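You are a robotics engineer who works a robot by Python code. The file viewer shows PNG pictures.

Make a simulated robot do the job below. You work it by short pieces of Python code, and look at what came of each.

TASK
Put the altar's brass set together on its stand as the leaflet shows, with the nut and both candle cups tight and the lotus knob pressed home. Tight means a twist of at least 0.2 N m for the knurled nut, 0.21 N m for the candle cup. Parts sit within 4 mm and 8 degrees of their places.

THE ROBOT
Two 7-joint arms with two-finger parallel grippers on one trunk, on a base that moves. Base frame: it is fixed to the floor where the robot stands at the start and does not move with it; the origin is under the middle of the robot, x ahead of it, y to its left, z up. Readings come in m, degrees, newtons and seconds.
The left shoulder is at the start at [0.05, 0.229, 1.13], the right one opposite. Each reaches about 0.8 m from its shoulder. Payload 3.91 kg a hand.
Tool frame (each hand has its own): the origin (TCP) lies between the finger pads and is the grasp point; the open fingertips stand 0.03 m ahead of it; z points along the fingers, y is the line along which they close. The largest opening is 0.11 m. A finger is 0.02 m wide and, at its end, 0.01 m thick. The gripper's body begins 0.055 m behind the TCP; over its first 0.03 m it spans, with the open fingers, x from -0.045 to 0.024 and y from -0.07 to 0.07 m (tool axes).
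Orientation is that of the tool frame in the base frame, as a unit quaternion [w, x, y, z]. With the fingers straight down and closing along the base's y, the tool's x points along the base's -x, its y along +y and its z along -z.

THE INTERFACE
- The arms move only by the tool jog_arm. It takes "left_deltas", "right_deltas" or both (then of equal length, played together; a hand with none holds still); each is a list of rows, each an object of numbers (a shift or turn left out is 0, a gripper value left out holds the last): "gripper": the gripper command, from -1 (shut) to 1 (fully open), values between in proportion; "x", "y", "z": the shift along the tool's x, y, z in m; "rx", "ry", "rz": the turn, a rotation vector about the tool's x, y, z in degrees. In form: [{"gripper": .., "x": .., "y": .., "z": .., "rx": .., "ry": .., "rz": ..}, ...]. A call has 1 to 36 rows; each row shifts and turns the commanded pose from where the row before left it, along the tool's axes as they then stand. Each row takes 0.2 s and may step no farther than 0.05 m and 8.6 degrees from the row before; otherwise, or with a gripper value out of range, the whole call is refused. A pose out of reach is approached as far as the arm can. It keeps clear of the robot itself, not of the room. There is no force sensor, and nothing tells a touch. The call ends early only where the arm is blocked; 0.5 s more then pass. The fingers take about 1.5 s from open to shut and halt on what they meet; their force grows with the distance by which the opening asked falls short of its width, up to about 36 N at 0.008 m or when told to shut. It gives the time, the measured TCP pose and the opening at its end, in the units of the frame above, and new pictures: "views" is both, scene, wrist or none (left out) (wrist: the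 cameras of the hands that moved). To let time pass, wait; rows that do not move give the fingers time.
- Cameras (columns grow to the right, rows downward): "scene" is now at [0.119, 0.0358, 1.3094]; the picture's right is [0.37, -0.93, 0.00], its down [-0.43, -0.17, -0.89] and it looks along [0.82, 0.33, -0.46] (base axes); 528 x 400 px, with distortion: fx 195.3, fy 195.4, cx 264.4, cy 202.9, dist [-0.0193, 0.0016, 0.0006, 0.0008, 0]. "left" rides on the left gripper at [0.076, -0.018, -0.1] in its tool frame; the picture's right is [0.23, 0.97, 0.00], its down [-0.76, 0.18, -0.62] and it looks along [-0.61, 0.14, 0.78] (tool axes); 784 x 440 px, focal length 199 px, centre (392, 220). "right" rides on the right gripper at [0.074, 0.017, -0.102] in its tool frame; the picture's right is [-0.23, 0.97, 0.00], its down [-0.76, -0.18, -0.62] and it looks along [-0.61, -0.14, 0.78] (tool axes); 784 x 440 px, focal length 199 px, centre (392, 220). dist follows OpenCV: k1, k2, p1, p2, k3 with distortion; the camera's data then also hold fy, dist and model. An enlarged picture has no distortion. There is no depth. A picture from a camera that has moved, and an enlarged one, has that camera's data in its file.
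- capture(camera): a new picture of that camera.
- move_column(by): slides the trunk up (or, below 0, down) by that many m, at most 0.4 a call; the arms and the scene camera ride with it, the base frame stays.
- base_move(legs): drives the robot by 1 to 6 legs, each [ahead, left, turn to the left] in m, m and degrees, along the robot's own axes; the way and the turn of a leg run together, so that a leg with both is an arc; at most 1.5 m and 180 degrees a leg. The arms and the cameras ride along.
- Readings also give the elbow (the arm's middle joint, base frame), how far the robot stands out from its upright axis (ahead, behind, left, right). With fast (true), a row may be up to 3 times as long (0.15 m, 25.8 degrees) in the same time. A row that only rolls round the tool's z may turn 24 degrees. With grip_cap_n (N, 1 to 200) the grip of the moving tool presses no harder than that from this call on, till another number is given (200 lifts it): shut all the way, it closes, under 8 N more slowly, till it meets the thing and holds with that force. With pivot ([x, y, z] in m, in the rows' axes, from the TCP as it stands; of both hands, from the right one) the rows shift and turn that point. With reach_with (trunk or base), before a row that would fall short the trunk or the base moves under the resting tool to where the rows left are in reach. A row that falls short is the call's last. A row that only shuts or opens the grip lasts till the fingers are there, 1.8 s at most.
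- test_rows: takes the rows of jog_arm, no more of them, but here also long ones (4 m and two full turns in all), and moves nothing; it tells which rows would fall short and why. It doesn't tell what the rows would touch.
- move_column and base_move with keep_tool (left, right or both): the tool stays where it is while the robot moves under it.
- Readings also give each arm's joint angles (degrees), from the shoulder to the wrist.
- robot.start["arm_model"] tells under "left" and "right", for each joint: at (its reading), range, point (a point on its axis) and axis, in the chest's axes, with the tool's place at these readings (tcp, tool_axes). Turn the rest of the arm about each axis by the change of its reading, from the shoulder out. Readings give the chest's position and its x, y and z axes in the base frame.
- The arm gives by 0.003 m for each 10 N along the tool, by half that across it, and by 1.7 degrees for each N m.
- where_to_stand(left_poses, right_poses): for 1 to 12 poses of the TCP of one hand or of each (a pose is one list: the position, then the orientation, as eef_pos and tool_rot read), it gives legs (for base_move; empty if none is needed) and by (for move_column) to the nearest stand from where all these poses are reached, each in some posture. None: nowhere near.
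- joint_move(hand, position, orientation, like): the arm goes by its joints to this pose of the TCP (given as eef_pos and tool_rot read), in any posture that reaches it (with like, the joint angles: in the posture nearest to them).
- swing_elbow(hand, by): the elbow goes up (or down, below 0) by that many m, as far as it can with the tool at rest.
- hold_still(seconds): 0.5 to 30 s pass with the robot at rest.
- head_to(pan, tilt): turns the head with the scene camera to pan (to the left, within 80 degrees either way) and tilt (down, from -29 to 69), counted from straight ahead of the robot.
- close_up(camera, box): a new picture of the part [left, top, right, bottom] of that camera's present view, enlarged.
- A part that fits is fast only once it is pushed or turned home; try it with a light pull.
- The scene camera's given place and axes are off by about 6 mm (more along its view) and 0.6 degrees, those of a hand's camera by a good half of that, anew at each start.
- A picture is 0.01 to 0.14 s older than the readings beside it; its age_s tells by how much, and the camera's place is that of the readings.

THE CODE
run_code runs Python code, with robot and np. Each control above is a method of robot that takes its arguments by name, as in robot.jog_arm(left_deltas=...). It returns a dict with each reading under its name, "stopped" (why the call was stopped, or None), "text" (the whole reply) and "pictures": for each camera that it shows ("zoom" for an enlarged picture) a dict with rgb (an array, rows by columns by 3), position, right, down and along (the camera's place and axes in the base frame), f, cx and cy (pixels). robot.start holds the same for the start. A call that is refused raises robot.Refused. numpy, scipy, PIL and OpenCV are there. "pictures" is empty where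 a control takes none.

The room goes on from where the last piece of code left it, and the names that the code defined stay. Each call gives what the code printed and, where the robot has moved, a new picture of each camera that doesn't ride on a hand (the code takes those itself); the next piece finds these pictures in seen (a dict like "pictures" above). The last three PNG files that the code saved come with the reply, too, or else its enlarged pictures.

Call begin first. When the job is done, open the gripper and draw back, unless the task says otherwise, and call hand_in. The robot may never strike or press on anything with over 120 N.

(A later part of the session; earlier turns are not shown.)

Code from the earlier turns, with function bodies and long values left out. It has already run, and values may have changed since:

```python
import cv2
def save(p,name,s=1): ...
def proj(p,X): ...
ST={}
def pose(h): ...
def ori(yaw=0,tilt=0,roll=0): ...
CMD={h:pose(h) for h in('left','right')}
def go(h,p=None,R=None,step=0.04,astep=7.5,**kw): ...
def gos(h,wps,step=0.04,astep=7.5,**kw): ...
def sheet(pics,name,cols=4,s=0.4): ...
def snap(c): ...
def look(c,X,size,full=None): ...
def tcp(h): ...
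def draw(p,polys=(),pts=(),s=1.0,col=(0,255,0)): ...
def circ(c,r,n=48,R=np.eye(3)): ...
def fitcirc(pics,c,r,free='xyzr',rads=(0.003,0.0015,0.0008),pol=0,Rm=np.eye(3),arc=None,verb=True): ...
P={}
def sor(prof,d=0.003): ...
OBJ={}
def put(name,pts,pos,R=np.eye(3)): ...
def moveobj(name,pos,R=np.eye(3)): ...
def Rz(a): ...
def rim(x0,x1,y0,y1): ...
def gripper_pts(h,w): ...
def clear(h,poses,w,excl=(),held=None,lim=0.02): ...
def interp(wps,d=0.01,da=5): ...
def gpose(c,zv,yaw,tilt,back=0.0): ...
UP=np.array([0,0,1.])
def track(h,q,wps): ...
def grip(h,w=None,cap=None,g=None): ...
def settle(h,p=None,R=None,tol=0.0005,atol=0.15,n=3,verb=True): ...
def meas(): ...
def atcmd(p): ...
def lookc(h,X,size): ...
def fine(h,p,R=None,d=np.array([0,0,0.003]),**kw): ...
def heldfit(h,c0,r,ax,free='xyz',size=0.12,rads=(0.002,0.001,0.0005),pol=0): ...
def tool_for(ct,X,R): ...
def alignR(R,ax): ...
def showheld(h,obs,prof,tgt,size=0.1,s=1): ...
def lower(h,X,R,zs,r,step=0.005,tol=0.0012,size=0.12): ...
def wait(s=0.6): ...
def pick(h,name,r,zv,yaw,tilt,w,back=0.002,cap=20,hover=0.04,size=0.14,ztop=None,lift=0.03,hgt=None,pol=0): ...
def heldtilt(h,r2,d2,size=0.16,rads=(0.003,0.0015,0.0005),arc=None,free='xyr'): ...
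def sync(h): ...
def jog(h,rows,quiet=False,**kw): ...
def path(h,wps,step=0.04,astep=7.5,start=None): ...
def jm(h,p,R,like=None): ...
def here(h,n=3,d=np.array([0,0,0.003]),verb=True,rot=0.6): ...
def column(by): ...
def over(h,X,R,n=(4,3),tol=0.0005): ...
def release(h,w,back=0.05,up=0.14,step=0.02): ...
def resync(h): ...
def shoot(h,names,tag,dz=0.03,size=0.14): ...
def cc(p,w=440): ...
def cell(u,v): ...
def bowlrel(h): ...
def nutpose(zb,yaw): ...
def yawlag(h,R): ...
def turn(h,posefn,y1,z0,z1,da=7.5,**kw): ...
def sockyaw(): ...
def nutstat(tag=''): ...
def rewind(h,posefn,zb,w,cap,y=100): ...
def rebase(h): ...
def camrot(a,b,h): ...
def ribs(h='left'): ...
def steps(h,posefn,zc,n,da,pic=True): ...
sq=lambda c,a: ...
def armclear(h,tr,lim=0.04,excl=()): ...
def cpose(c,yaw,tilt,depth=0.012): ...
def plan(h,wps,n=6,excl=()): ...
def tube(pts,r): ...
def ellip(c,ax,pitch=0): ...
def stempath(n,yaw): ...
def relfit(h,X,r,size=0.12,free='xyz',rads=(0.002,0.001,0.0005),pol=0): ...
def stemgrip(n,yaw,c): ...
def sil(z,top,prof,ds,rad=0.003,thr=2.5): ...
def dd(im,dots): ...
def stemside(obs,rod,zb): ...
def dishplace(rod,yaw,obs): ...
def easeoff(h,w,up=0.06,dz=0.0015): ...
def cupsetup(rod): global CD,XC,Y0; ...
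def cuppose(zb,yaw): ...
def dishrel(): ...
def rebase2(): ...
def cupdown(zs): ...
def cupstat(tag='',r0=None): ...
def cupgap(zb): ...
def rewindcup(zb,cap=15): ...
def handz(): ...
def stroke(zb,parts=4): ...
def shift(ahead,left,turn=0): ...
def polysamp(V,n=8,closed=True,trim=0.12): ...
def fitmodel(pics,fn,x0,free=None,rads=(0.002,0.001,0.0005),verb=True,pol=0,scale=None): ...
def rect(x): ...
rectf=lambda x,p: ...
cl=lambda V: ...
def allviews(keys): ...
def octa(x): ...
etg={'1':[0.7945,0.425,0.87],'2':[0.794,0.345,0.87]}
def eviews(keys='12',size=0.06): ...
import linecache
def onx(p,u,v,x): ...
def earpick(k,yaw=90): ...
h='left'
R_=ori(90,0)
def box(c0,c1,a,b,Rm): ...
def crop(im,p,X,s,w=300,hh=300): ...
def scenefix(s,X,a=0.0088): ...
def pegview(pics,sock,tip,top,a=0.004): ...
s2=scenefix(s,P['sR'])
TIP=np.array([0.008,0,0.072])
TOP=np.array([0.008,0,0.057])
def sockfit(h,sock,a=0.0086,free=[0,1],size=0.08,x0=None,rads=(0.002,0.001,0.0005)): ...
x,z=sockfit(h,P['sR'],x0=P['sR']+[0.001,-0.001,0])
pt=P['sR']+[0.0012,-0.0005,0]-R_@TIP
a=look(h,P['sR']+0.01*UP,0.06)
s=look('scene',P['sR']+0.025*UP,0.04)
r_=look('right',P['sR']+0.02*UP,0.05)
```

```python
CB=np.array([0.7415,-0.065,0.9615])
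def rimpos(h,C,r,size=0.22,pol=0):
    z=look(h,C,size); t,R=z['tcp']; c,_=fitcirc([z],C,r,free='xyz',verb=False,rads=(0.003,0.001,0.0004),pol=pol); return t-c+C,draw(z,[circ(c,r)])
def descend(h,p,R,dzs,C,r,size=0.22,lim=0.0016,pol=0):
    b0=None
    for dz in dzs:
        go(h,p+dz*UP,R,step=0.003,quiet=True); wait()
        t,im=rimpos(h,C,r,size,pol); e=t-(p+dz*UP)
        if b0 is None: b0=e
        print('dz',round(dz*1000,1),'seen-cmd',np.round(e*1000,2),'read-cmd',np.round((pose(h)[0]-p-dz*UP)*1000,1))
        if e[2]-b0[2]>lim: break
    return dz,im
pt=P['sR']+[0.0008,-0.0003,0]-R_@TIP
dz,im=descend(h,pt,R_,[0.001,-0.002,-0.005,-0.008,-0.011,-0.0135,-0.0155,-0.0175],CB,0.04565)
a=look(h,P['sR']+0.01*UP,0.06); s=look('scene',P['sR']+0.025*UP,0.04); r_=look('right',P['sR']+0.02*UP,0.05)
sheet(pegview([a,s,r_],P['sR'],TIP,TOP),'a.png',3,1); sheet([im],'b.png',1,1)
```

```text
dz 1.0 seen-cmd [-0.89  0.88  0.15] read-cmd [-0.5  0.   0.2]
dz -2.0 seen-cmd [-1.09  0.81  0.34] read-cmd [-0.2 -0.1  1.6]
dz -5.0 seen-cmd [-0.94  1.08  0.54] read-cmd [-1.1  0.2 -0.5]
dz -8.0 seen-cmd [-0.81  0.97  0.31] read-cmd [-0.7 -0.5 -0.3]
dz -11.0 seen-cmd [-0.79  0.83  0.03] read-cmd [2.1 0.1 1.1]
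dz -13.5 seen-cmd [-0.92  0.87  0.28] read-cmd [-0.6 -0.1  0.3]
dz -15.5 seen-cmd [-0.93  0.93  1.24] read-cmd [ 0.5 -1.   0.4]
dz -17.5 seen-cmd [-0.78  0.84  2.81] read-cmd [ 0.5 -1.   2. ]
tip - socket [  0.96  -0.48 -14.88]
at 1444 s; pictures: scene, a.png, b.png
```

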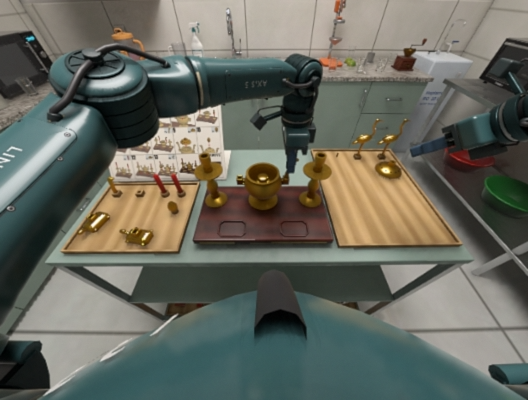

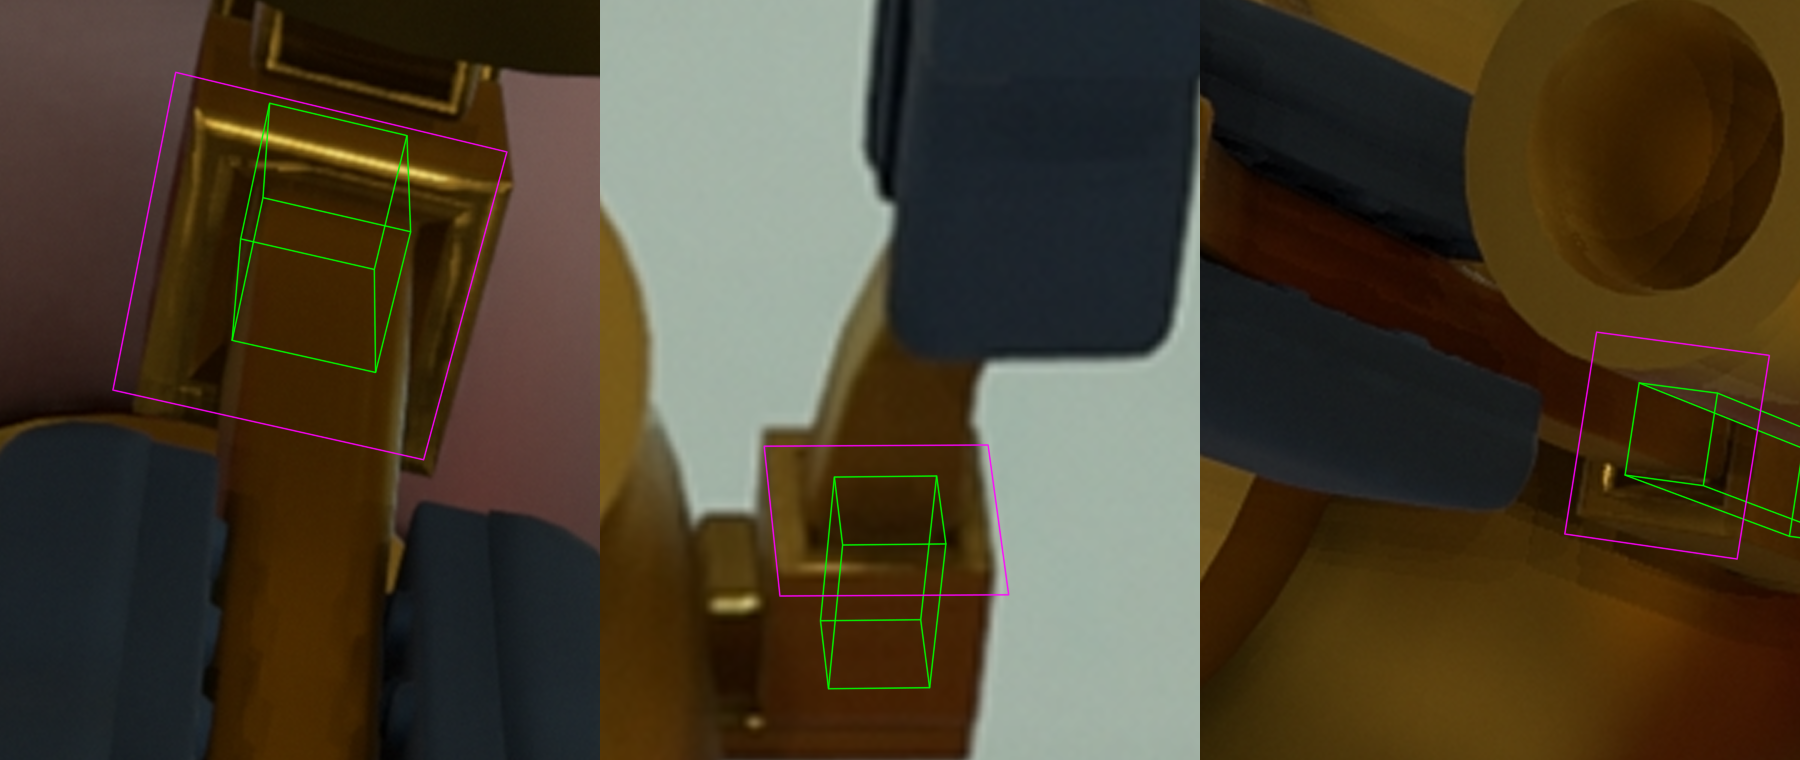

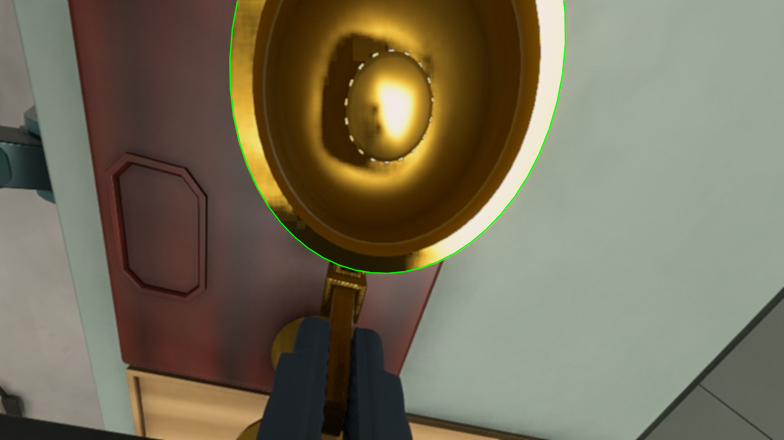

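```python
easeoff(h,0.03,up=0.11,dz=0.002)
s=look('scene',P['sR']+0.03*UP,0.05); a=look(h,P['sR']+0.02*UP,0.05); sheet([s,a],'a.png',2,1.2)
for yaw in (90,):
    R1=ori(90,0); R2=ori(-90,0)
    r=plan('left',[(np.array([0.7936,0.422,0.98]),R1),(np.array([0.7936,0.422,0.895]),R1),(np.array([0.7936,0.422,1.0]),R1),(np.array([0.76,0.3,1.13]),ori(0,0)),(np.array([0.741,0.007,1.13]),R2),(np.array([0.741,0.007,1.0]),R2)])
```

```text
left opening 0.0297 None
left at [ 0.7432 -0.1378  1.1092] err mm [ 1.5 -0.2  0.7] deg [-0.02 -0.16  0.03] open 0.0297 t 1448.9
margin 11 [ 91.  46. -90.  39. -90.  91.  83.] -> [ 103.   20. -104.   79.  -76.   83.  -34.] elbow z 1.13 {}
margin 0 [ 89.  46. -84.  39.  85. -93. -97.] -> [  90.   21.  -84.   79.   89.  -96. -172.] elbow z 1.12 {}
at 1450 s; pictures: scene, a.png
```

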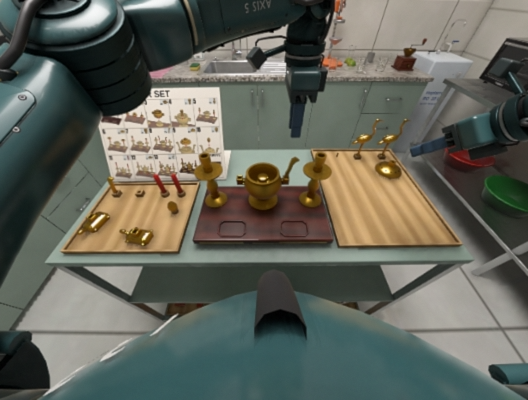

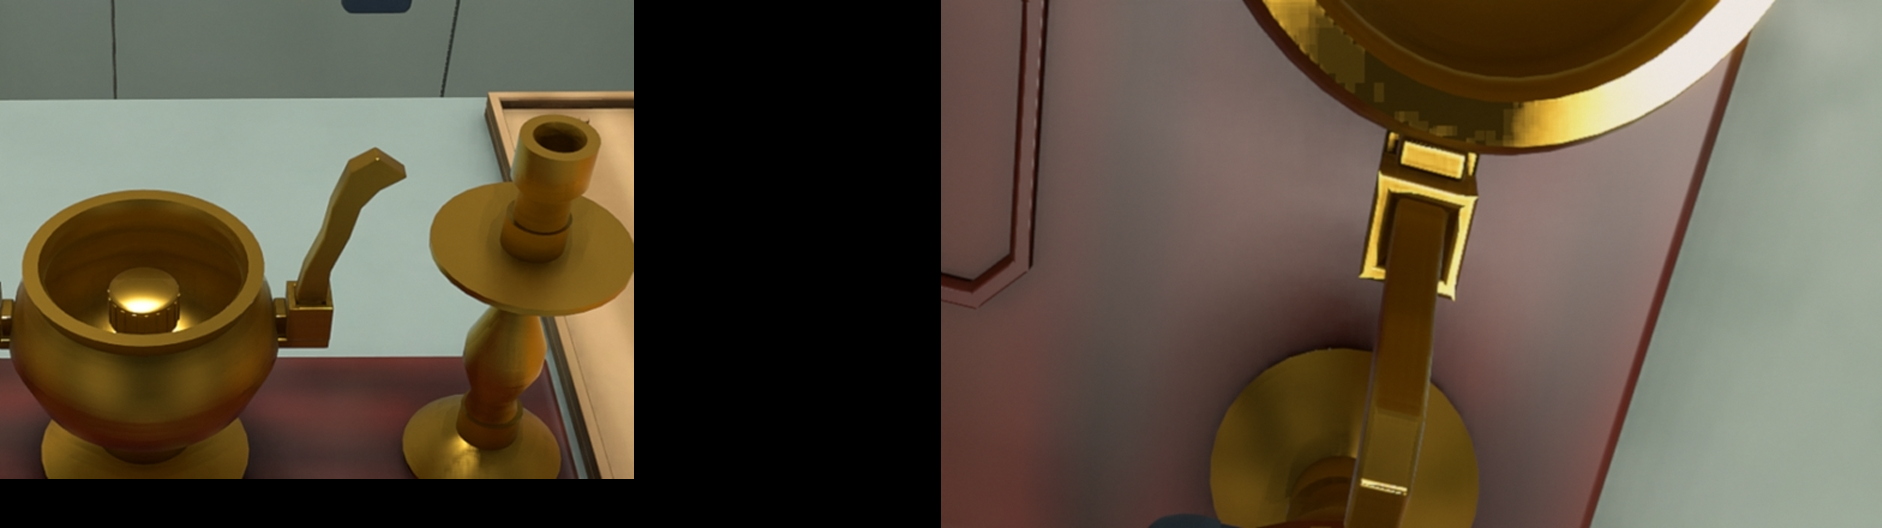

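```python
def regear(name,pos,Rm):
    o=OBJ[name]; print(o['pos'],o['loc'].min(0),o['loc'].max(0))
regear('ear2',0,0)
gos(h,[([0.735,-0.05,1.13],R_),([0.73,0.15,1.13],R_)],step=0.03)
shift(0,0.07)
jm(h,[0.76,0.36,1.08],R_,[95,50,-95,60,-88,95,90])
go(h,[0.7936,0.422,0.97],R_,step=0.02); resync(h)
ims=earpick('1'); ims.append(look('scene',etg['1'],0.08)); sheet(ims,'a.png',3,0.8); print(ST['left_joint angles'])
```

```text
[0.794 0.35  0.826] [-0.004 -0.029  0.   ] [0.004 0.006 0.082]
left at [0.7302 0.1524 1.1274] err mm [ 0.2  2.4 -2.6] deg [-0.12 -0.23  0.03] open 0.0297 t 1452.2
None
base [ 0.2157 -0.0006 -0.2   ] chest [ 0.2161 -0.0019  1.1584]
left jm [0.7607 0.3604 1.0795] [ 0.7  0.4 -0.5] [ 0.09  0.07 -0.13] [113.0, 48.2, -108.2, 70.0, -75.5, 94.5, 110.0] None t 1455.5
left at [0.7942 0.4217 0.9676] err mm [ 0.6 -0.3 -2.4] deg [ 0.09  0.07 -0.13] open 0.0297 t 1457.4
left jm [0.7937 0.422  0.9803] [ 0.1 -0.   0.3] [ 0.16 -0.02 -0.13] [99.9, 45.9, -108.8, 54.0, -77.6, 84.6, 96.4] None t 1458.0
left opening 0.0297 None
left at [0.7938 0.422  0.9477] err mm [0.2 0.1 0.2] deg [ 0.16 -0.02 -0.13] open 0.0297 t 1459.2
  bias [ 0.2  1.2 -0.3] [ 0.14 -0.   -0.1 ] sd [0.4 0.1 0.1]
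fit [0.7933 0.431  0.8455 0.0104 0.0108 0.2   ] med 0.1 n 22
left at [0.7946 0.4221 0.8977] err mm [ 1.4 -0.9  0.2] deg [ 0.16 -0.02 -0.13] open 0.0297 t 1464.2
fit [0.7935 0.4311 0.8455 0.0104 0.0108 0.2   ] med 0.12 n 23
holder in tool [ 8.27 -0.65 52.14]
[90.7, 44.7, -108.7, 51.9, -78.2, 76.0, 95.7]
at 1465 s; pictures: scene, a.png
```

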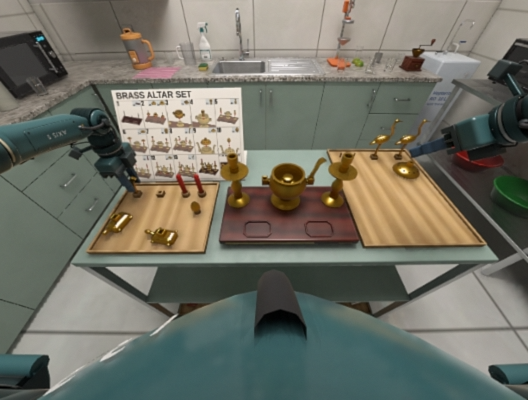

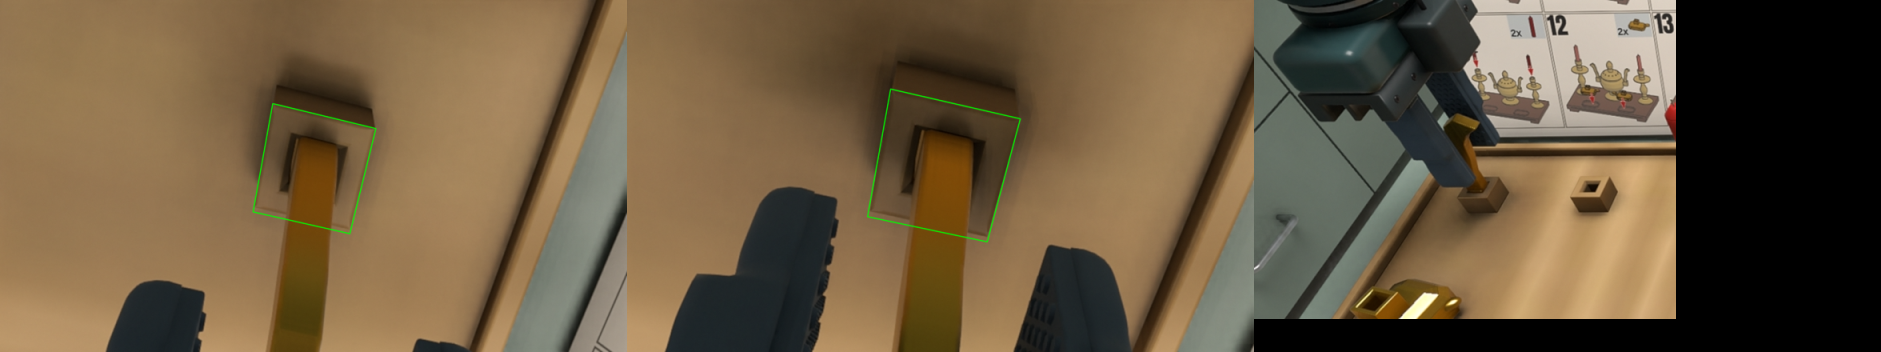

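```python
moveobj('ear2',[0.7409,-0.1293,0.9285])
grip(h,g=-1,cap=22); wait()
p,R=CMD[h]; go(h,p+0.012*UP,step=0.004); go(h,p+0.045*UP,step=0.008); wait()
t,Rt=tcp(h); c_=look(h,t+Rt@np.array([0.008,0,0.06]),0.08); t,Rt=c_['tcp']; im=draw(c_,box(t+Rt@TOP,t+Rt@TIP,0.004,0.004,Rt))
R2=ori(-90,0)
gos(h,[([0.785,0.42,1.0],R_),([0.76,0.36,1.10],ori(45,0)),([0.75,0.30,1.125],ori(-20,0)),([0.745,0.22,1.125],R2),([0.7416,0.0074,1.125],R2)],step=0.03)
jm(h,[0.7416,0.0074,1.06],R2,ST['left_joint angles']); go(h,[0.7416,0.0074,1.03],R2,step=0.01); here(h,3)
TIP=np.array([0.008,0,0.071]); TOP=np.array([0.008,0,0.056])
a=look(h,P['sL']+0.01*UP,0.06); s=look('scene',P['sL']+0.025*UP,0.04); r_=look('right',P['sL']+0.02*UP,0.04)
sheet(pegview([a,scenefix(s,P['sL']),r_],P['sL'],TIP,TOP),'a.png',3,1); sheet([im,s],'b.png',2,1)
print((rimpos(h,CB,0.04565)[0]-CMD[h][0])*1000)
```

```text
left opening 0.0079 None
left at [0.7938 0.4224 0.9106] err mm [ 0.5 -0.6  1.1] deg [ 0.16 -0.02 -0.06] open 0.0079 t 1467.6
left at [0.7931 0.4216 0.9435] err mm [-0.2 -1.5  1. ] deg [ 0.16 -0.02 -0.06] open 0.0079 t 1469.0
left at [0.7431 0.0046 1.125 ] err mm [ 1.5 -2.8  0. ] deg [0.09 0.07 0.61] open 0.0079 t 1477.0
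left jm [0.7419 0.0079 1.059 ] [ 0.3  0.5 -1. ] [ 0.07 -0.09 -0.13] [103.3, 8.4, -94.4, 67.0, -77.0, 93.0, -31.6] None t 1477.9
left at [0.7419 0.0066 1.031 ] err mm [ 0.3 -0.8  1. ] deg [ 0.    0.   -0.13] open 0.0079 t 1478.8
  bias [ 1.  -0.1 -0.7] [-0.03 -0.05 -0.16] sd [0.9 0.4 0.7]
scene bias [-0.67  0.58  0.  ]
tip - socket [ 1.16  0.28 14.08]
[-1.2463  0.2782  0.1611]
at 1483 s; pictures: scene, a.png, b.png
```

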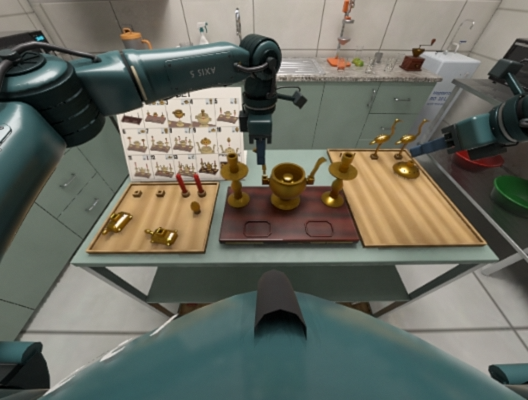

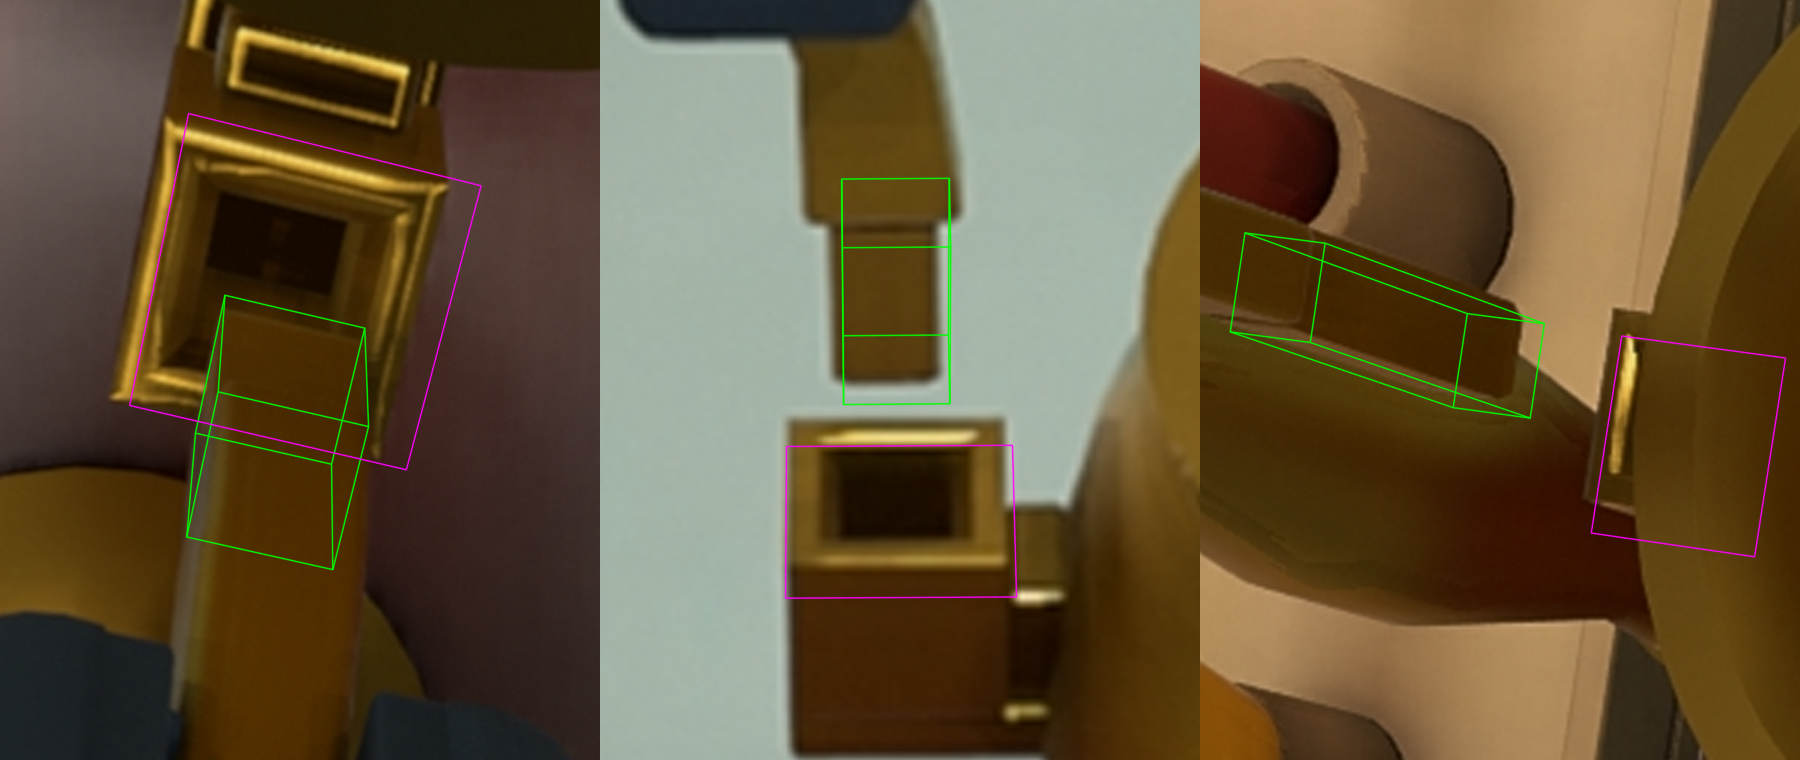

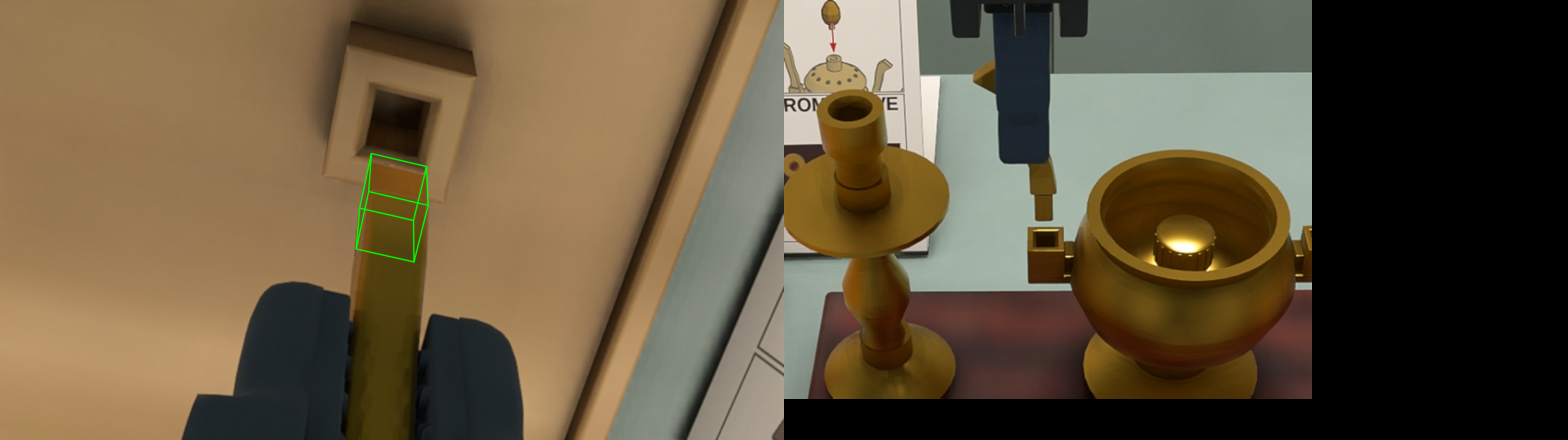

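```python
p,R=CMD[h]; pt=np.array([p[0]+0.0005,p[1]-0.0007,0.944+0.071])
dz,im=descend(h,pt,R2,[0.008,0.002,-0.002,-0.005,-0.008,-0.011,-0.0135,-0.0155,-0.0175],CB,0.04565)
a=look(h,P['sL']+0.01*UP,0.06); s=look('scene',P['sL']+0.025*UP,0.04); r_=look('right',P['sL']+0.02*UP,0.04)
sheet(pegview([a,s,r_],P['sL'],TIP,TOP),'a.png',3,1)
```

```text
dz 8.0 seen-cmd [-1.71 -0.18  0.62] read-cmd [-0.9 -0.5  0.2]
dz 2.0 seen-cmd [-1.6  -0.1   0.83] read-cmd [-0.4 -0.   1.8]
dz -2.0 seen-cmd [-1.45 -0.14  0.37] read-cmd [ 0.   1.  -0.3]
dz -5.0 seen-cmd [-1.48 -0.09  0.18] read-cmd [-0.2  1.  -0.5]
dz -8.0 seen-cmd [-1.35 -0.09  0.23] read-cmd [-0.  -0.8  0.2]
dz -11.0 seen-cmd [-1.13  0.02  0.5 ] read-cmd [-0.1  0.5  1.4]
dz -13.5 seen-cmd [-1.19  0.03  0.82] read-cmd [-0.5 -0.2  0.3]
dz -15.5 seen-cmd [-1.17 -0.02  1.13] read-cmd [ 0.4 -0.4  0.9]
dz -17.5 seen-cmd [-1.22  0.05  3.07] read-cmd [ 0.4 -0.3  2.9]
tip - socket [  1.57  -0.75 -14.21]
at 1493 s; pictures: scene, a.png
```

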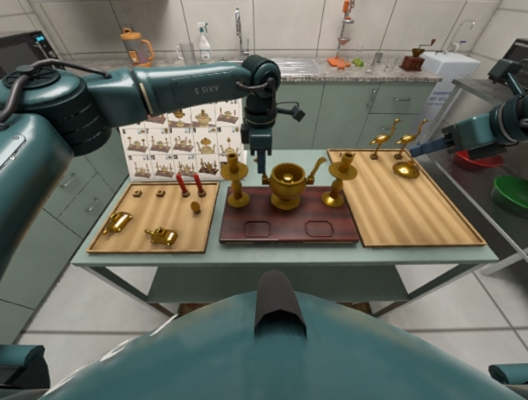

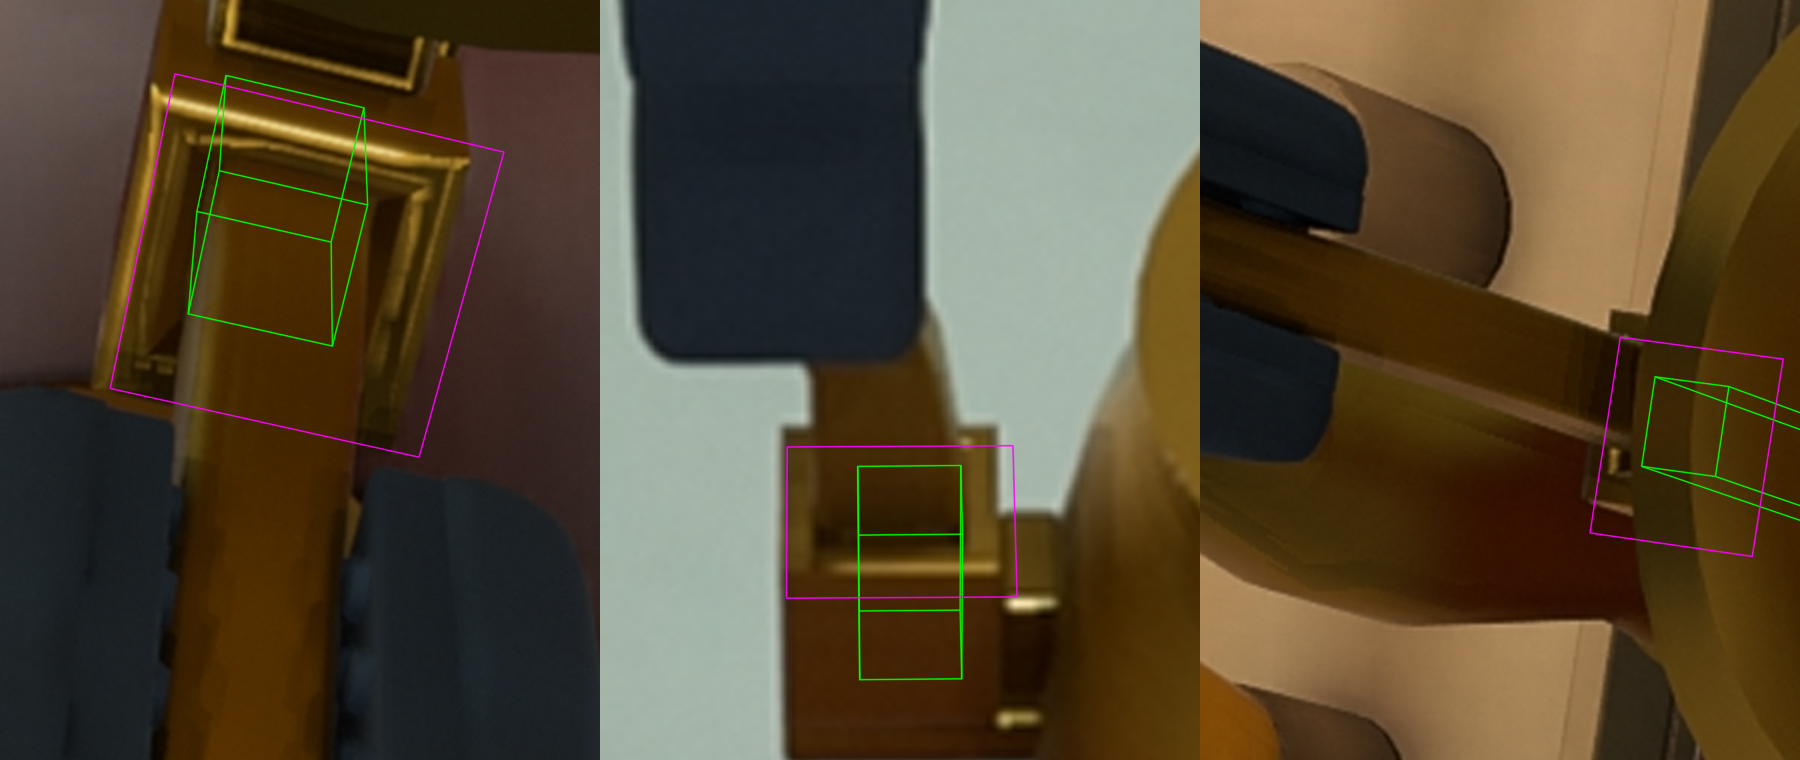

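```python
easeoff(h,0.03,up=0.12,dz=0.002)
moveobj('ear1',[0.7416,-0.0006,0.9285],Rz(180))
gos(h,[([0.74,0.14,1.13],ori(-50,0)),([0.74,0.25,1.10],ori(0,30))],step=0.03); wait()
s=look('scene',CB+0.01*UP,0.09); 
f=snap('left'); l1=look('left',[0.91,0.25,0.89],0.4,f)
sheet([s,l1],'a.png',2,1.3); save(f,'b.png',2)
```

```text
left opening 0.0301 None
left at [0.7417 0.0065 1.1185] err mm [-1.4 -0.2  1. ] deg [-0.09 -0.07 -0.13] open 0.0301 t 1497.7
left at [0.7396 0.2501 1.101 ] err mm [-0.4  0.1  1. ] deg [ 0.05 -0.36  0.13] open 0.0301 t 1501.4
at 1502 s; pictures: scene, b.png
```

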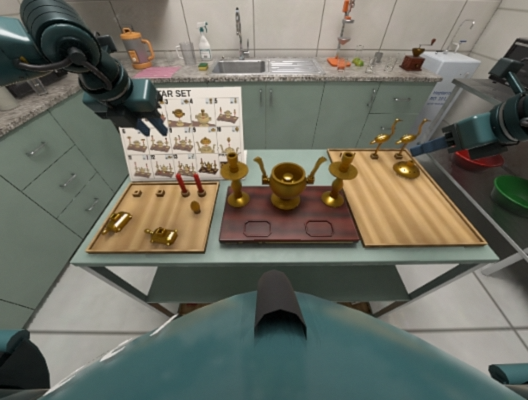

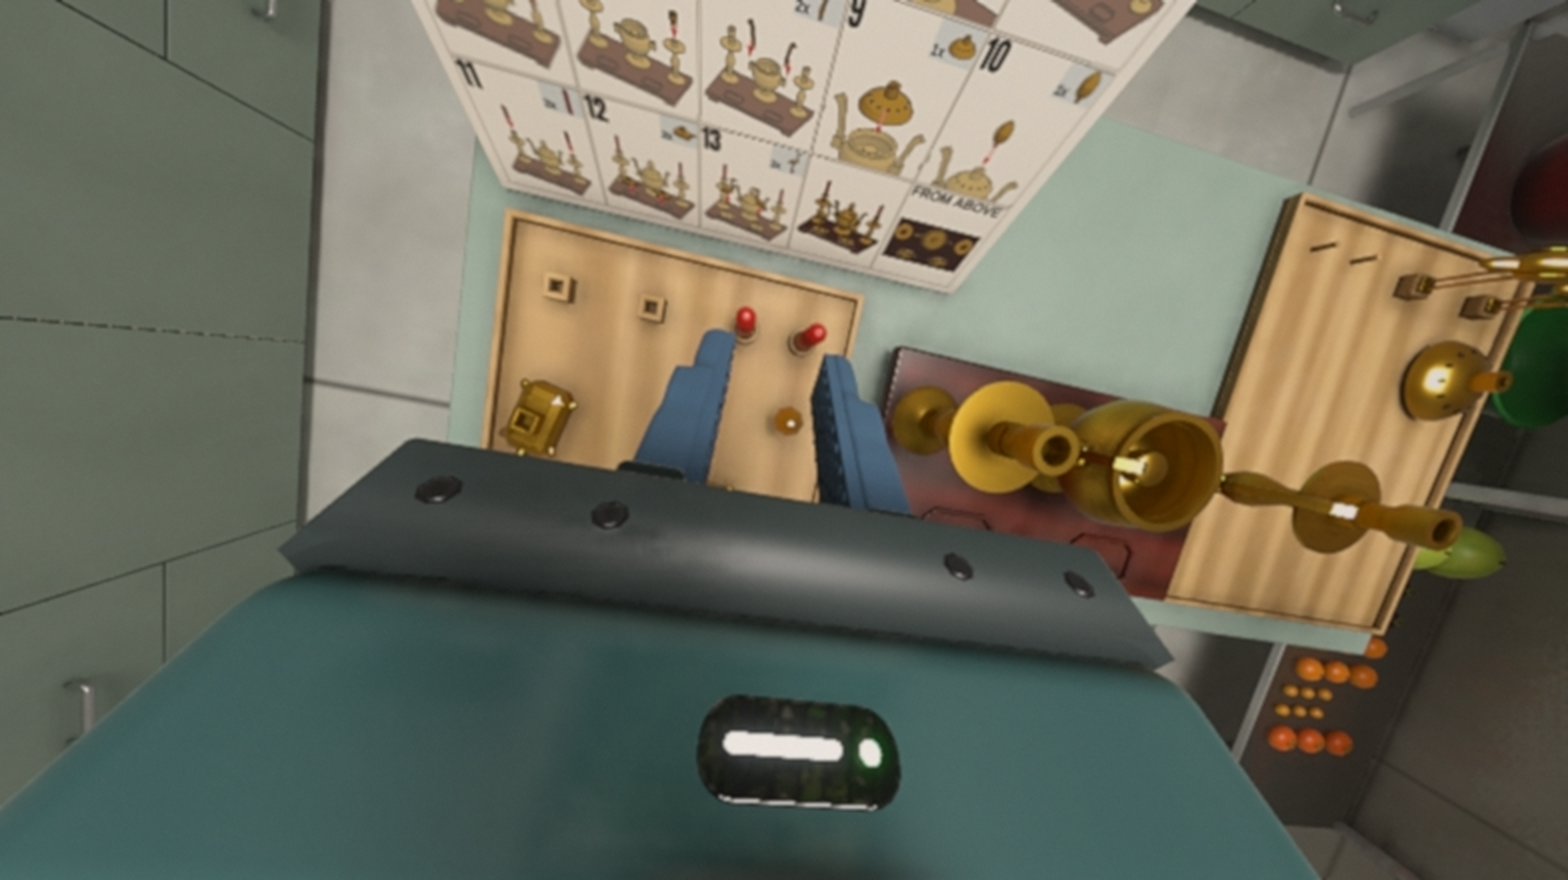

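```python
go(h,[0.78,0.2,1.02],ori(0,70),step=0.03); wait()
f=snap('left')
ims=[look('left',X,0.2,f) for X in ([0.905,0.115,0.865],[0.905,0.2,0.865],[0.94,0.16,0.945],[0.905,0.33,0.865])]
sheet(ims,'a.png',2,1.2); save(s,'b.png',2)
```

```text
left at [0.7763 0.2057 1.0266] err mm [-3.7  5.7  6.6] deg [ 0.02  3.16 -0.12] open 0.0301 t 1503.7
at 1504 s; pictures: scene, a.png, b.png
```

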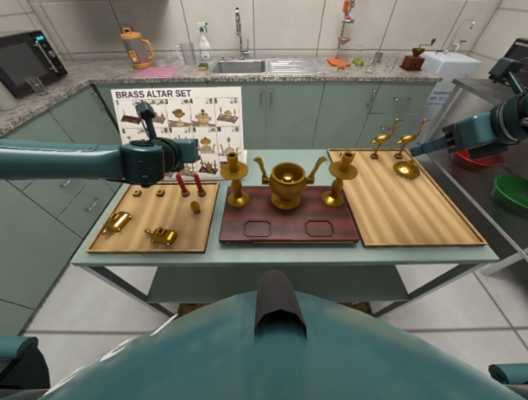

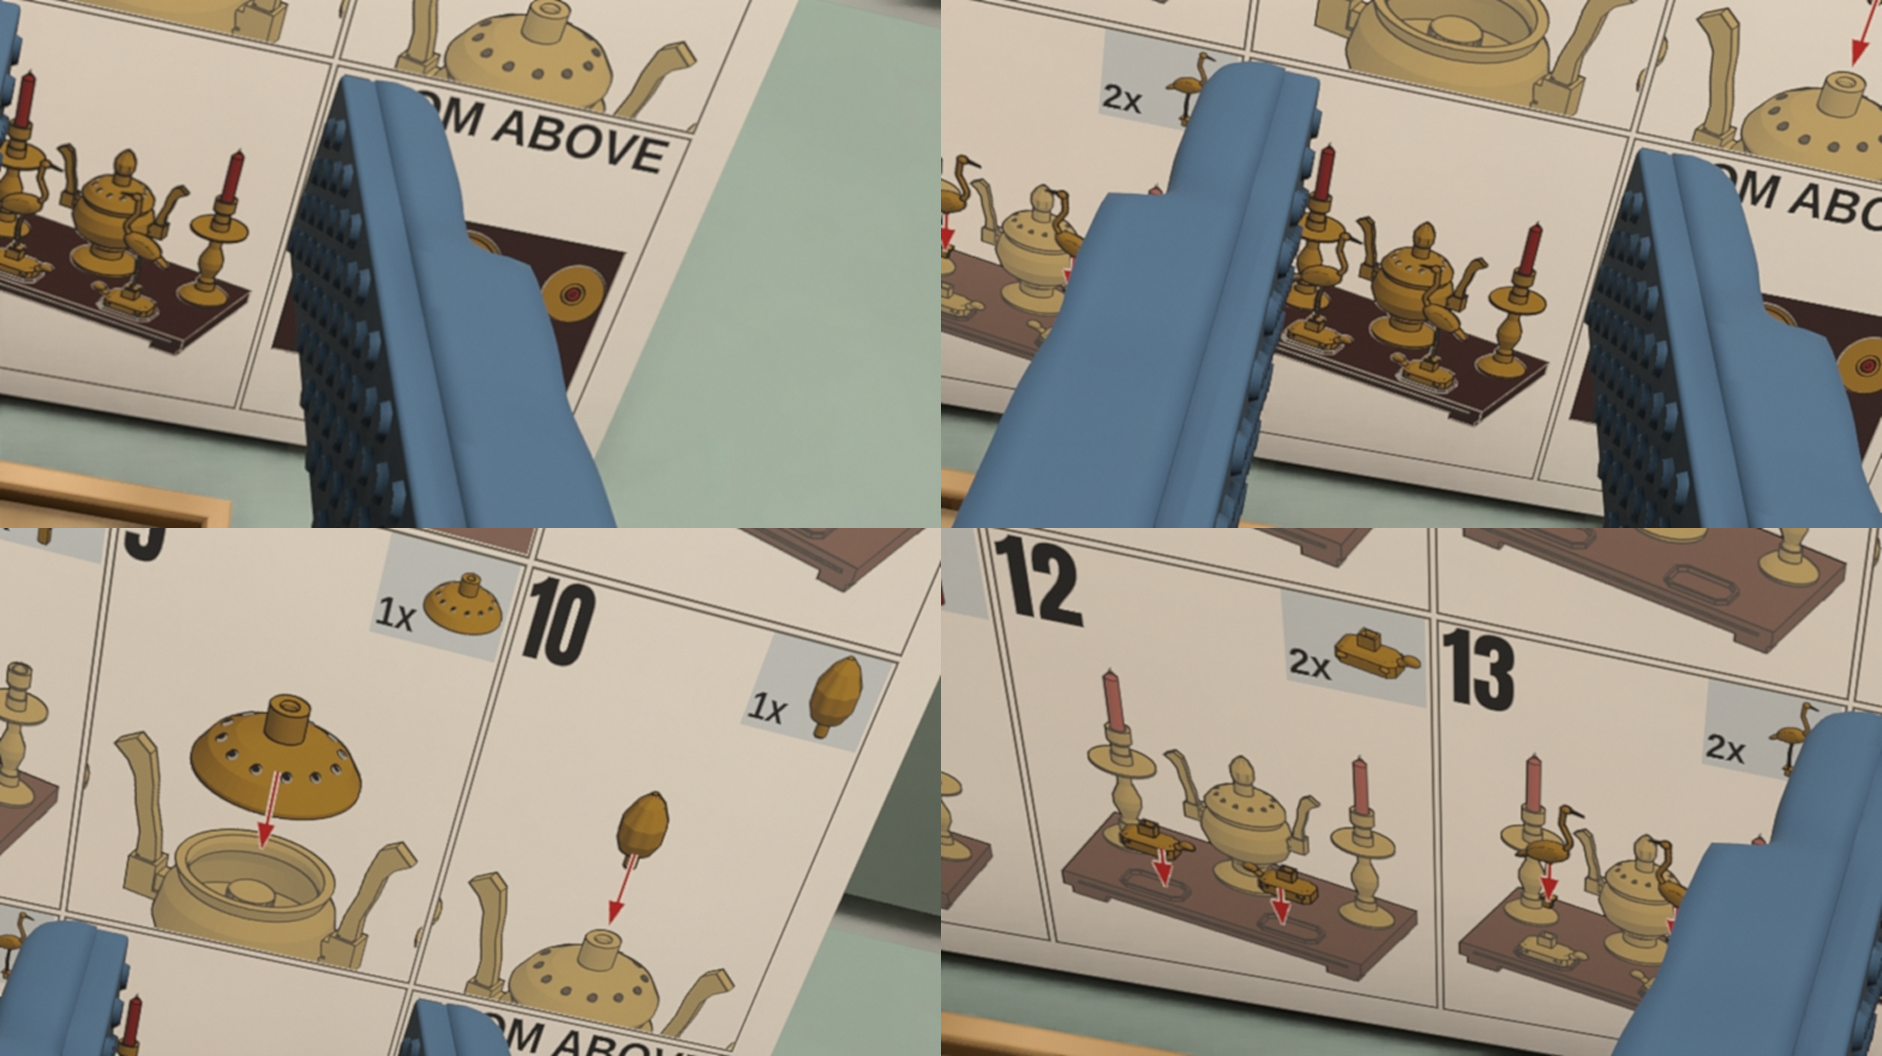

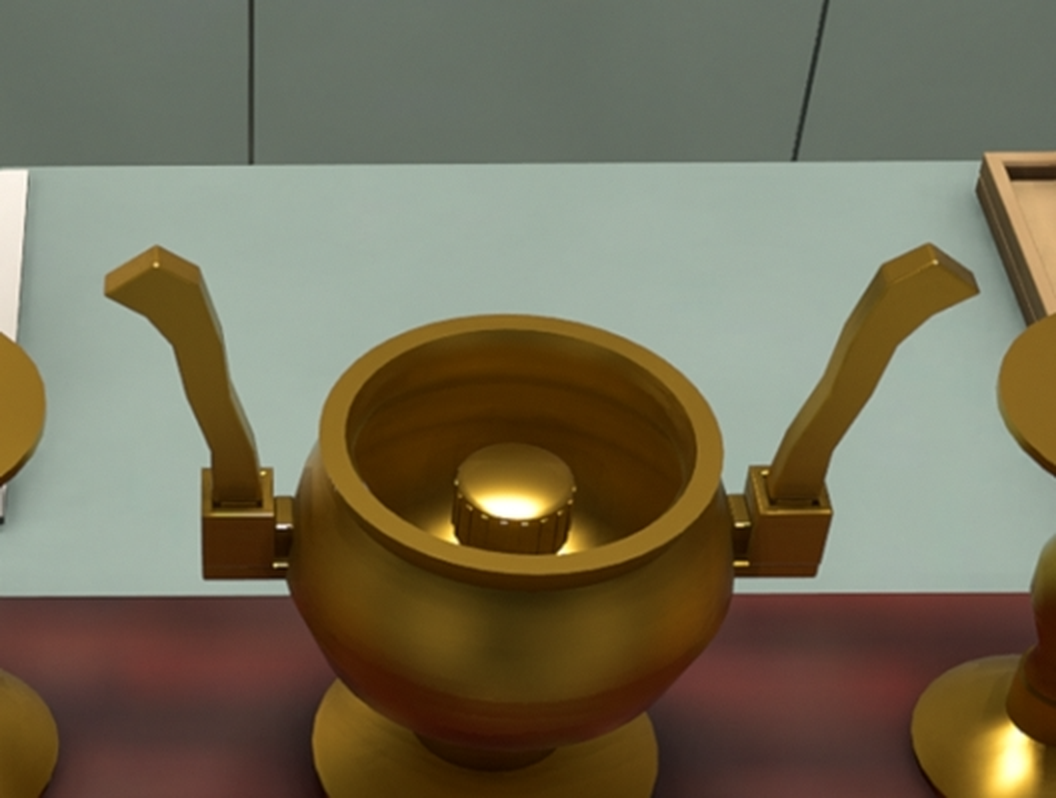

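```python
print(ST['left_joint angles'])
go(h,[0.72,0.28,1.10],ori(0,30),step=0.03); jm(h,[0.68,0.36,1.12],ori(0,20),[100,60,-85,95,-95,85,20])
shift(0,-0.16)
for tilt in (35,45,55):
  for yaw in (-15,0):
    pg,Rg=gpose(P['lid'],0.861,yaw,tilt,0.004)
    pp,Rp=gpose(CB,0.861+0.13,5,tilt,0.004)
    print(tilt,yaw,np.round(pg,3),clear('right',[(pg+k*0.01*UP,Rg) for k in range(3)],0.04,excl=('table',)),clear('right',[(pp,Rp)],0.04,excl=('table',)))
    r=plan('right',[(pg+0.05*UP,Rg),(pg,Rg),(pg+0.1*UP,Rg),(pp+[0,-0.2,0.1],Rp),(pp+0.1*UP,Rp),(pp,Rp)],n=3)
```

```text
[105.0, 51.1, -119.1, 120.0, -163.9, 61.7, 100.5]
left at [0.7212 0.2831 1.1121] err mm [ 1.2  3.1 12.1] deg [0.03 3.47 0.1 ] open 0.0301 t 1506.0
left jm [0.6801 0.3603 1.1192] [ 0.1  0.3 -0.8] [ 0.08 -0.04 -0.08] [101.5, 71.5, -78.2, 106.6, -91.6, 94.4, 34.9] None t 1507.7
None
base [ 0.2162 -0.1627  0.    ] chest [ 0.2152 -0.1621  1.162 ]
Traceback (most recent call last):
  File "code146", line 8, in <module>
    print(tilt,yaw,np.round(pg,3),clear('right',[(pg+k*0.01*UP,Rg) for k in range(3)],0.04,excl=('table',)),clear('right',[(pp,Rp)],0.04,excl=('table',)))
                                  ~~~~~^^^^^^^^^^^^^^^^^^^^^^^^^^^^^^^^^^^^^^^^^^^^^^^^^^^^^^^^^^^^^^^^^^^^
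  File "code32", line 44, in clear
    gp=gripper_pts(h,w); best={}
  File "code32", line 38, in gripper_pts
    f=[box([-.01,w,0.003],[.01,w+.01,.03],.003),box([-.011,w,-0.025],[.011,w+.016,.003],.004),box([-.013,w,-0.055],[.013,w+.024,-.025],.005)]
       ~~~^^^^^^^^^^^^^^^^^^^^^^^^^^^^^^^^^^^^^
TypeError: box() missing 2 required positional arguments: 'b' and 'Rm'
at 1510 s; pictures: scene
```

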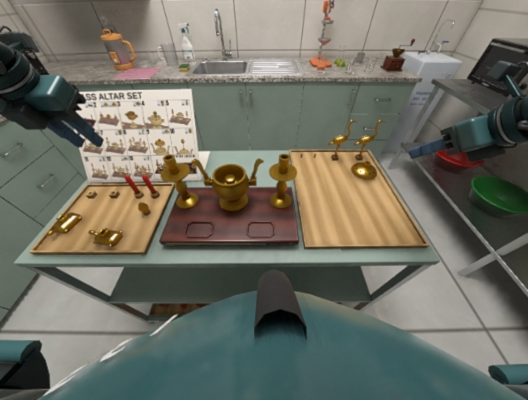

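```python
wbox=box
src=''.join(linecache.getlines('code32'))
import ast
tr=ast.parse(src)
for nd in tr.body:
    if isinstance(nd,ast.FunctionDef) and nd.name=='box': exec(ast.get_source_segment(src,nd)); print('restored',ast.get_source_segment(src,nd))
def pegview(pics,sock,tip,top,a=0.004,sa=0.0088,scs=(2.5,6,3)):
    t,Rt=pics[0]['tcp']; out=[]
    for p,sc in zip(pics,scs):
        im=draw(p,wbox(t+Rt@top,t+Rt@tip,a,a,Rt)+[(cl(rect([*sock,sa,sa,-0.3])),(255,0,255))],s=sc)
        out.append(crop(im,p,sock+0.014*UP,sc,300,380))
    print('tip - socket',np.round((t+Rt@tip-sock)*1000,2)); return out
defs={}
for k in sorted([k for k in linecache.cache if k.startswith('code')],key=lambda s:int(s[4:])):
    try: tr=ast.parse(''.join(linecache.getlines(k)))
    except: continue
    for nd in tr.body:
        if isinstance(nd,ast.FunctionDef): defs.setdefault(nd.name,[]).append(k)
print({n:v for n,v in defs.items() if len(v)>1 and int(v[-1][4:])>112}); print([n for n in defs if not callable(globals().get(n))]); print(sorted(defs))
for tilt in (35,45,55):
  for yaw in (-10,):
    pg,Rg=gpose(P['lid'],0.861,yaw,tilt,0.004)
    pp,Rp=gpose(CB,0.861+0.13,10,tilt,0.004)
    print(tilt,yaw,np.round(pg,3),clear('right',[(pg+k*0.01*UP,Rg) for k in range(3)],0.04,excl=('table',)),clear('right',[(pp,Rp)],0.04,excl=('table',)))
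    r=plan('right',[(pg+0.05*UP,Rg),(pg,Rg),(pg+0.1*UP,Rg),(pp+[0,-0.2,0.1],Rp),(pp+0.1*UP,Rp),(pp,Rp)],n=3)
```

```text
restored def box(lo,hi,d=0.003):
    ax=[np.linspace(a,b,max(2,int((b-a)/d)+1)) for a,b in zip(lo,hi)]; out=[]
    for k in range(3):
        for v in(lo[k],hi[k]):
            a=list(ax);a[k]=[v]; out.append(np.stack(np.meshgrid(*a),-1).reshape(-1,3))
    return np.vstack(out)
{'rect': ['code22', 'code126'], 'crop': ['code31', 'code136'], 'box': ['code32', 'code136'], 'pegview': ['code136', 'code147']}
['res']
['Hplane', 'Kmat', 'PZ', 'R2q', 'Rc', 'Rz', 'T', 'aim', 'alignR', 'allviews', 'applyrows', 'armclear', 'atcmd', 'basepos', 'bowlrel', 'box', 'calview', 'camrot', 'cap', 'cc', 'cell', 'chest', 'circ', 'cl', 'clear', 'column', 'cpose', 'crop', 'cupdown', 'cupgap', 'cuppose', 'cupsetup', 'cupstat', 'dd', 'descend', 'dishplace', 'dishrel', 'draw', 'earpick', 'easeoff', 'edgepts', 'elbow', 'ellip', 'eviews', 'ex', 'fine', 'fingers', 'fitcirc', 'fitmodel', 'fix', 'fk', 'fkc', 'go', 'gos', 'gpose', 'gray', 'grip', 'gripper_pts', 'handz', 'heldfit', 'heldtilt', 'here', 'ik', 'interp', 'jm', 'jog', 'lg', 'look', 'lookc', 'lookraw', 'lower', 'meas', 'mkrows', 'mount', 'mountc', 'moveobj', 'nutpose', 'nutstat', 'octa', 'onx', 'onz', 'ori', 'orth', 'ov', 'over', 'path', 'pegview', 'pick', 'plan', 'polysamp', 'pose', 'postures', 'proj', 'put', 'q2R', 'ray', 'rebase', 'rebase2', 'rect', 'regear', 'release', 'relfit', 'rerr', 'res', 'resync', 'rewind', 'rewindcup', 'ribs', 'rim', 'rimpos', 'rings', 'rr', 's8', 'save', 'scenefix', 'settle', 'sheet', 'shift', 'shoot', 'showheld', 'sil', 'snap', 'sockfit', 'sockyaw', 'sor', 'stemgrip', 'stempath', 'stemside', 'steps', 'stroke', 'sync', 'tcp', 'test', 'toW', 'tool_for', 'track', 'tri', 'tube', 'turn', 'unpack', 'upd',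 'view', 'wait', 'yawlag', 'zm', 'zoom']
35 -10 [ 0.893 -0.536  0.891] {'fing-lid': np.float64(4.5)} {}
margin 24 [  80.   44.  -84.   63.   64.  -56. -145.] -> [ 99.   2. -97.  87.  64. -76. -99.] elbow z 1.1 {}
margin 24 [  80.   44.  -85.   63. -115.   55.   36.] -> [ 102.    1. -101.   87. -113.   73.   82.] elbow z 1.11 {}
45 -10 [ 0.888 -0.535  0.889] {'fing-lid': np.float64(4.5)} {}
margin 26 [  78.   49.  -87.   73.   52.  -47. -131.] -> [ 96.   3. -98.  95.  50. -78. -91.] elbow z 1.1 {}
margin 25 [  78.   49.  -87.   73. -128.   47.   49.] -> [ 101.    2. -103.   95. -126.   74.   92.] elbow z 1.1 {}
margin -144 [ 59. -16.  54.  73. -28. -65. 144.] -> [ 28. -23. -25.  97. -34. -95. 172.] elbow z 0.92 {}
55 -10 [ 0.883 -0.534  0.886] {'fing-lid': np.float64(4.5)} {}
margin 20 [  74.   53.  -88.   80.   33.  -41. -115.] -> [ 92.   4. -98. 100.  35. -82. -85.] elbow z 1.08 {}
margin 10 [  68.   52.  -78.   80. -148.   44.   60.] -> [  99.    3. -105.  100. -140.   77.  100.] elbow z 1.07 {}
margin -124 [ 50. -16.  48.  80. -15. -59. 143.] -> [ 19. -23. -29. 102. -38. -82. 172.] elbow z 0.9 {}
at 1510 s; pictures: none, as the robot has not moved
```

```python
h='right'
pg,Rg=gpose(P['lid'],0.861,-10,35,0.004)
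jm(h,[0.80,-0.53,1.03],Rg,[80,50,-85,80,-115,60,36]); grip(h,0.04)
go(h,pg+0.06*UP,Rg,step=0.025); here(h,2)
z=look(h,P['lid']-0.02*UP,0.13); c,r=fitcirc([z],P['lid'],0.0109,free='xyz')
s=look('scene',P['lid']-0.02*UP,0.07)
print(OBJ['lid']['pos'],OBJ['lid']['loc'].min(0),OBJ['lid']['loc'].max(0))
pol=[circ(c,0.0109),circ(c-0.016*UP,0.0109),circ([*c[:2],0.826],0.038),circ([*c[:2],0.834],0.047)]
sheet([draw(z,pol),draw(s,pol),z,s],'a.png',2,1.2)
```

```text
right jm [ 0.8004 -0.5303  1.0291] [ 0.4 -0.3 -0.9] [ 0.04  0.01 -0.05] [79.7, 60.8, -71.9, 94.4, -118.0, 73.5, 43.8] None t 1512.1
right opening 0.04 None
right at [ 0.8924 -0.5375  0.9523] err mm [-0.6 -1.9  1. ] deg [0.17 0.24 0.09] open 0.04 t 1514.1
  bias [-0.7 -2.1  0.8] [0.04 0.08 0.03] sd [0.1 0.1 0.2]
circ [ 0.9058 -0.5397  0.8757] dia 21.8 med 0.02 n 72
[ 0.9059 -0.5379  0.826 ] [-0.049 -0.049  0.   ] [0.049 0.049 0.049]
at 1516 s; pictures: scene, a.png
```

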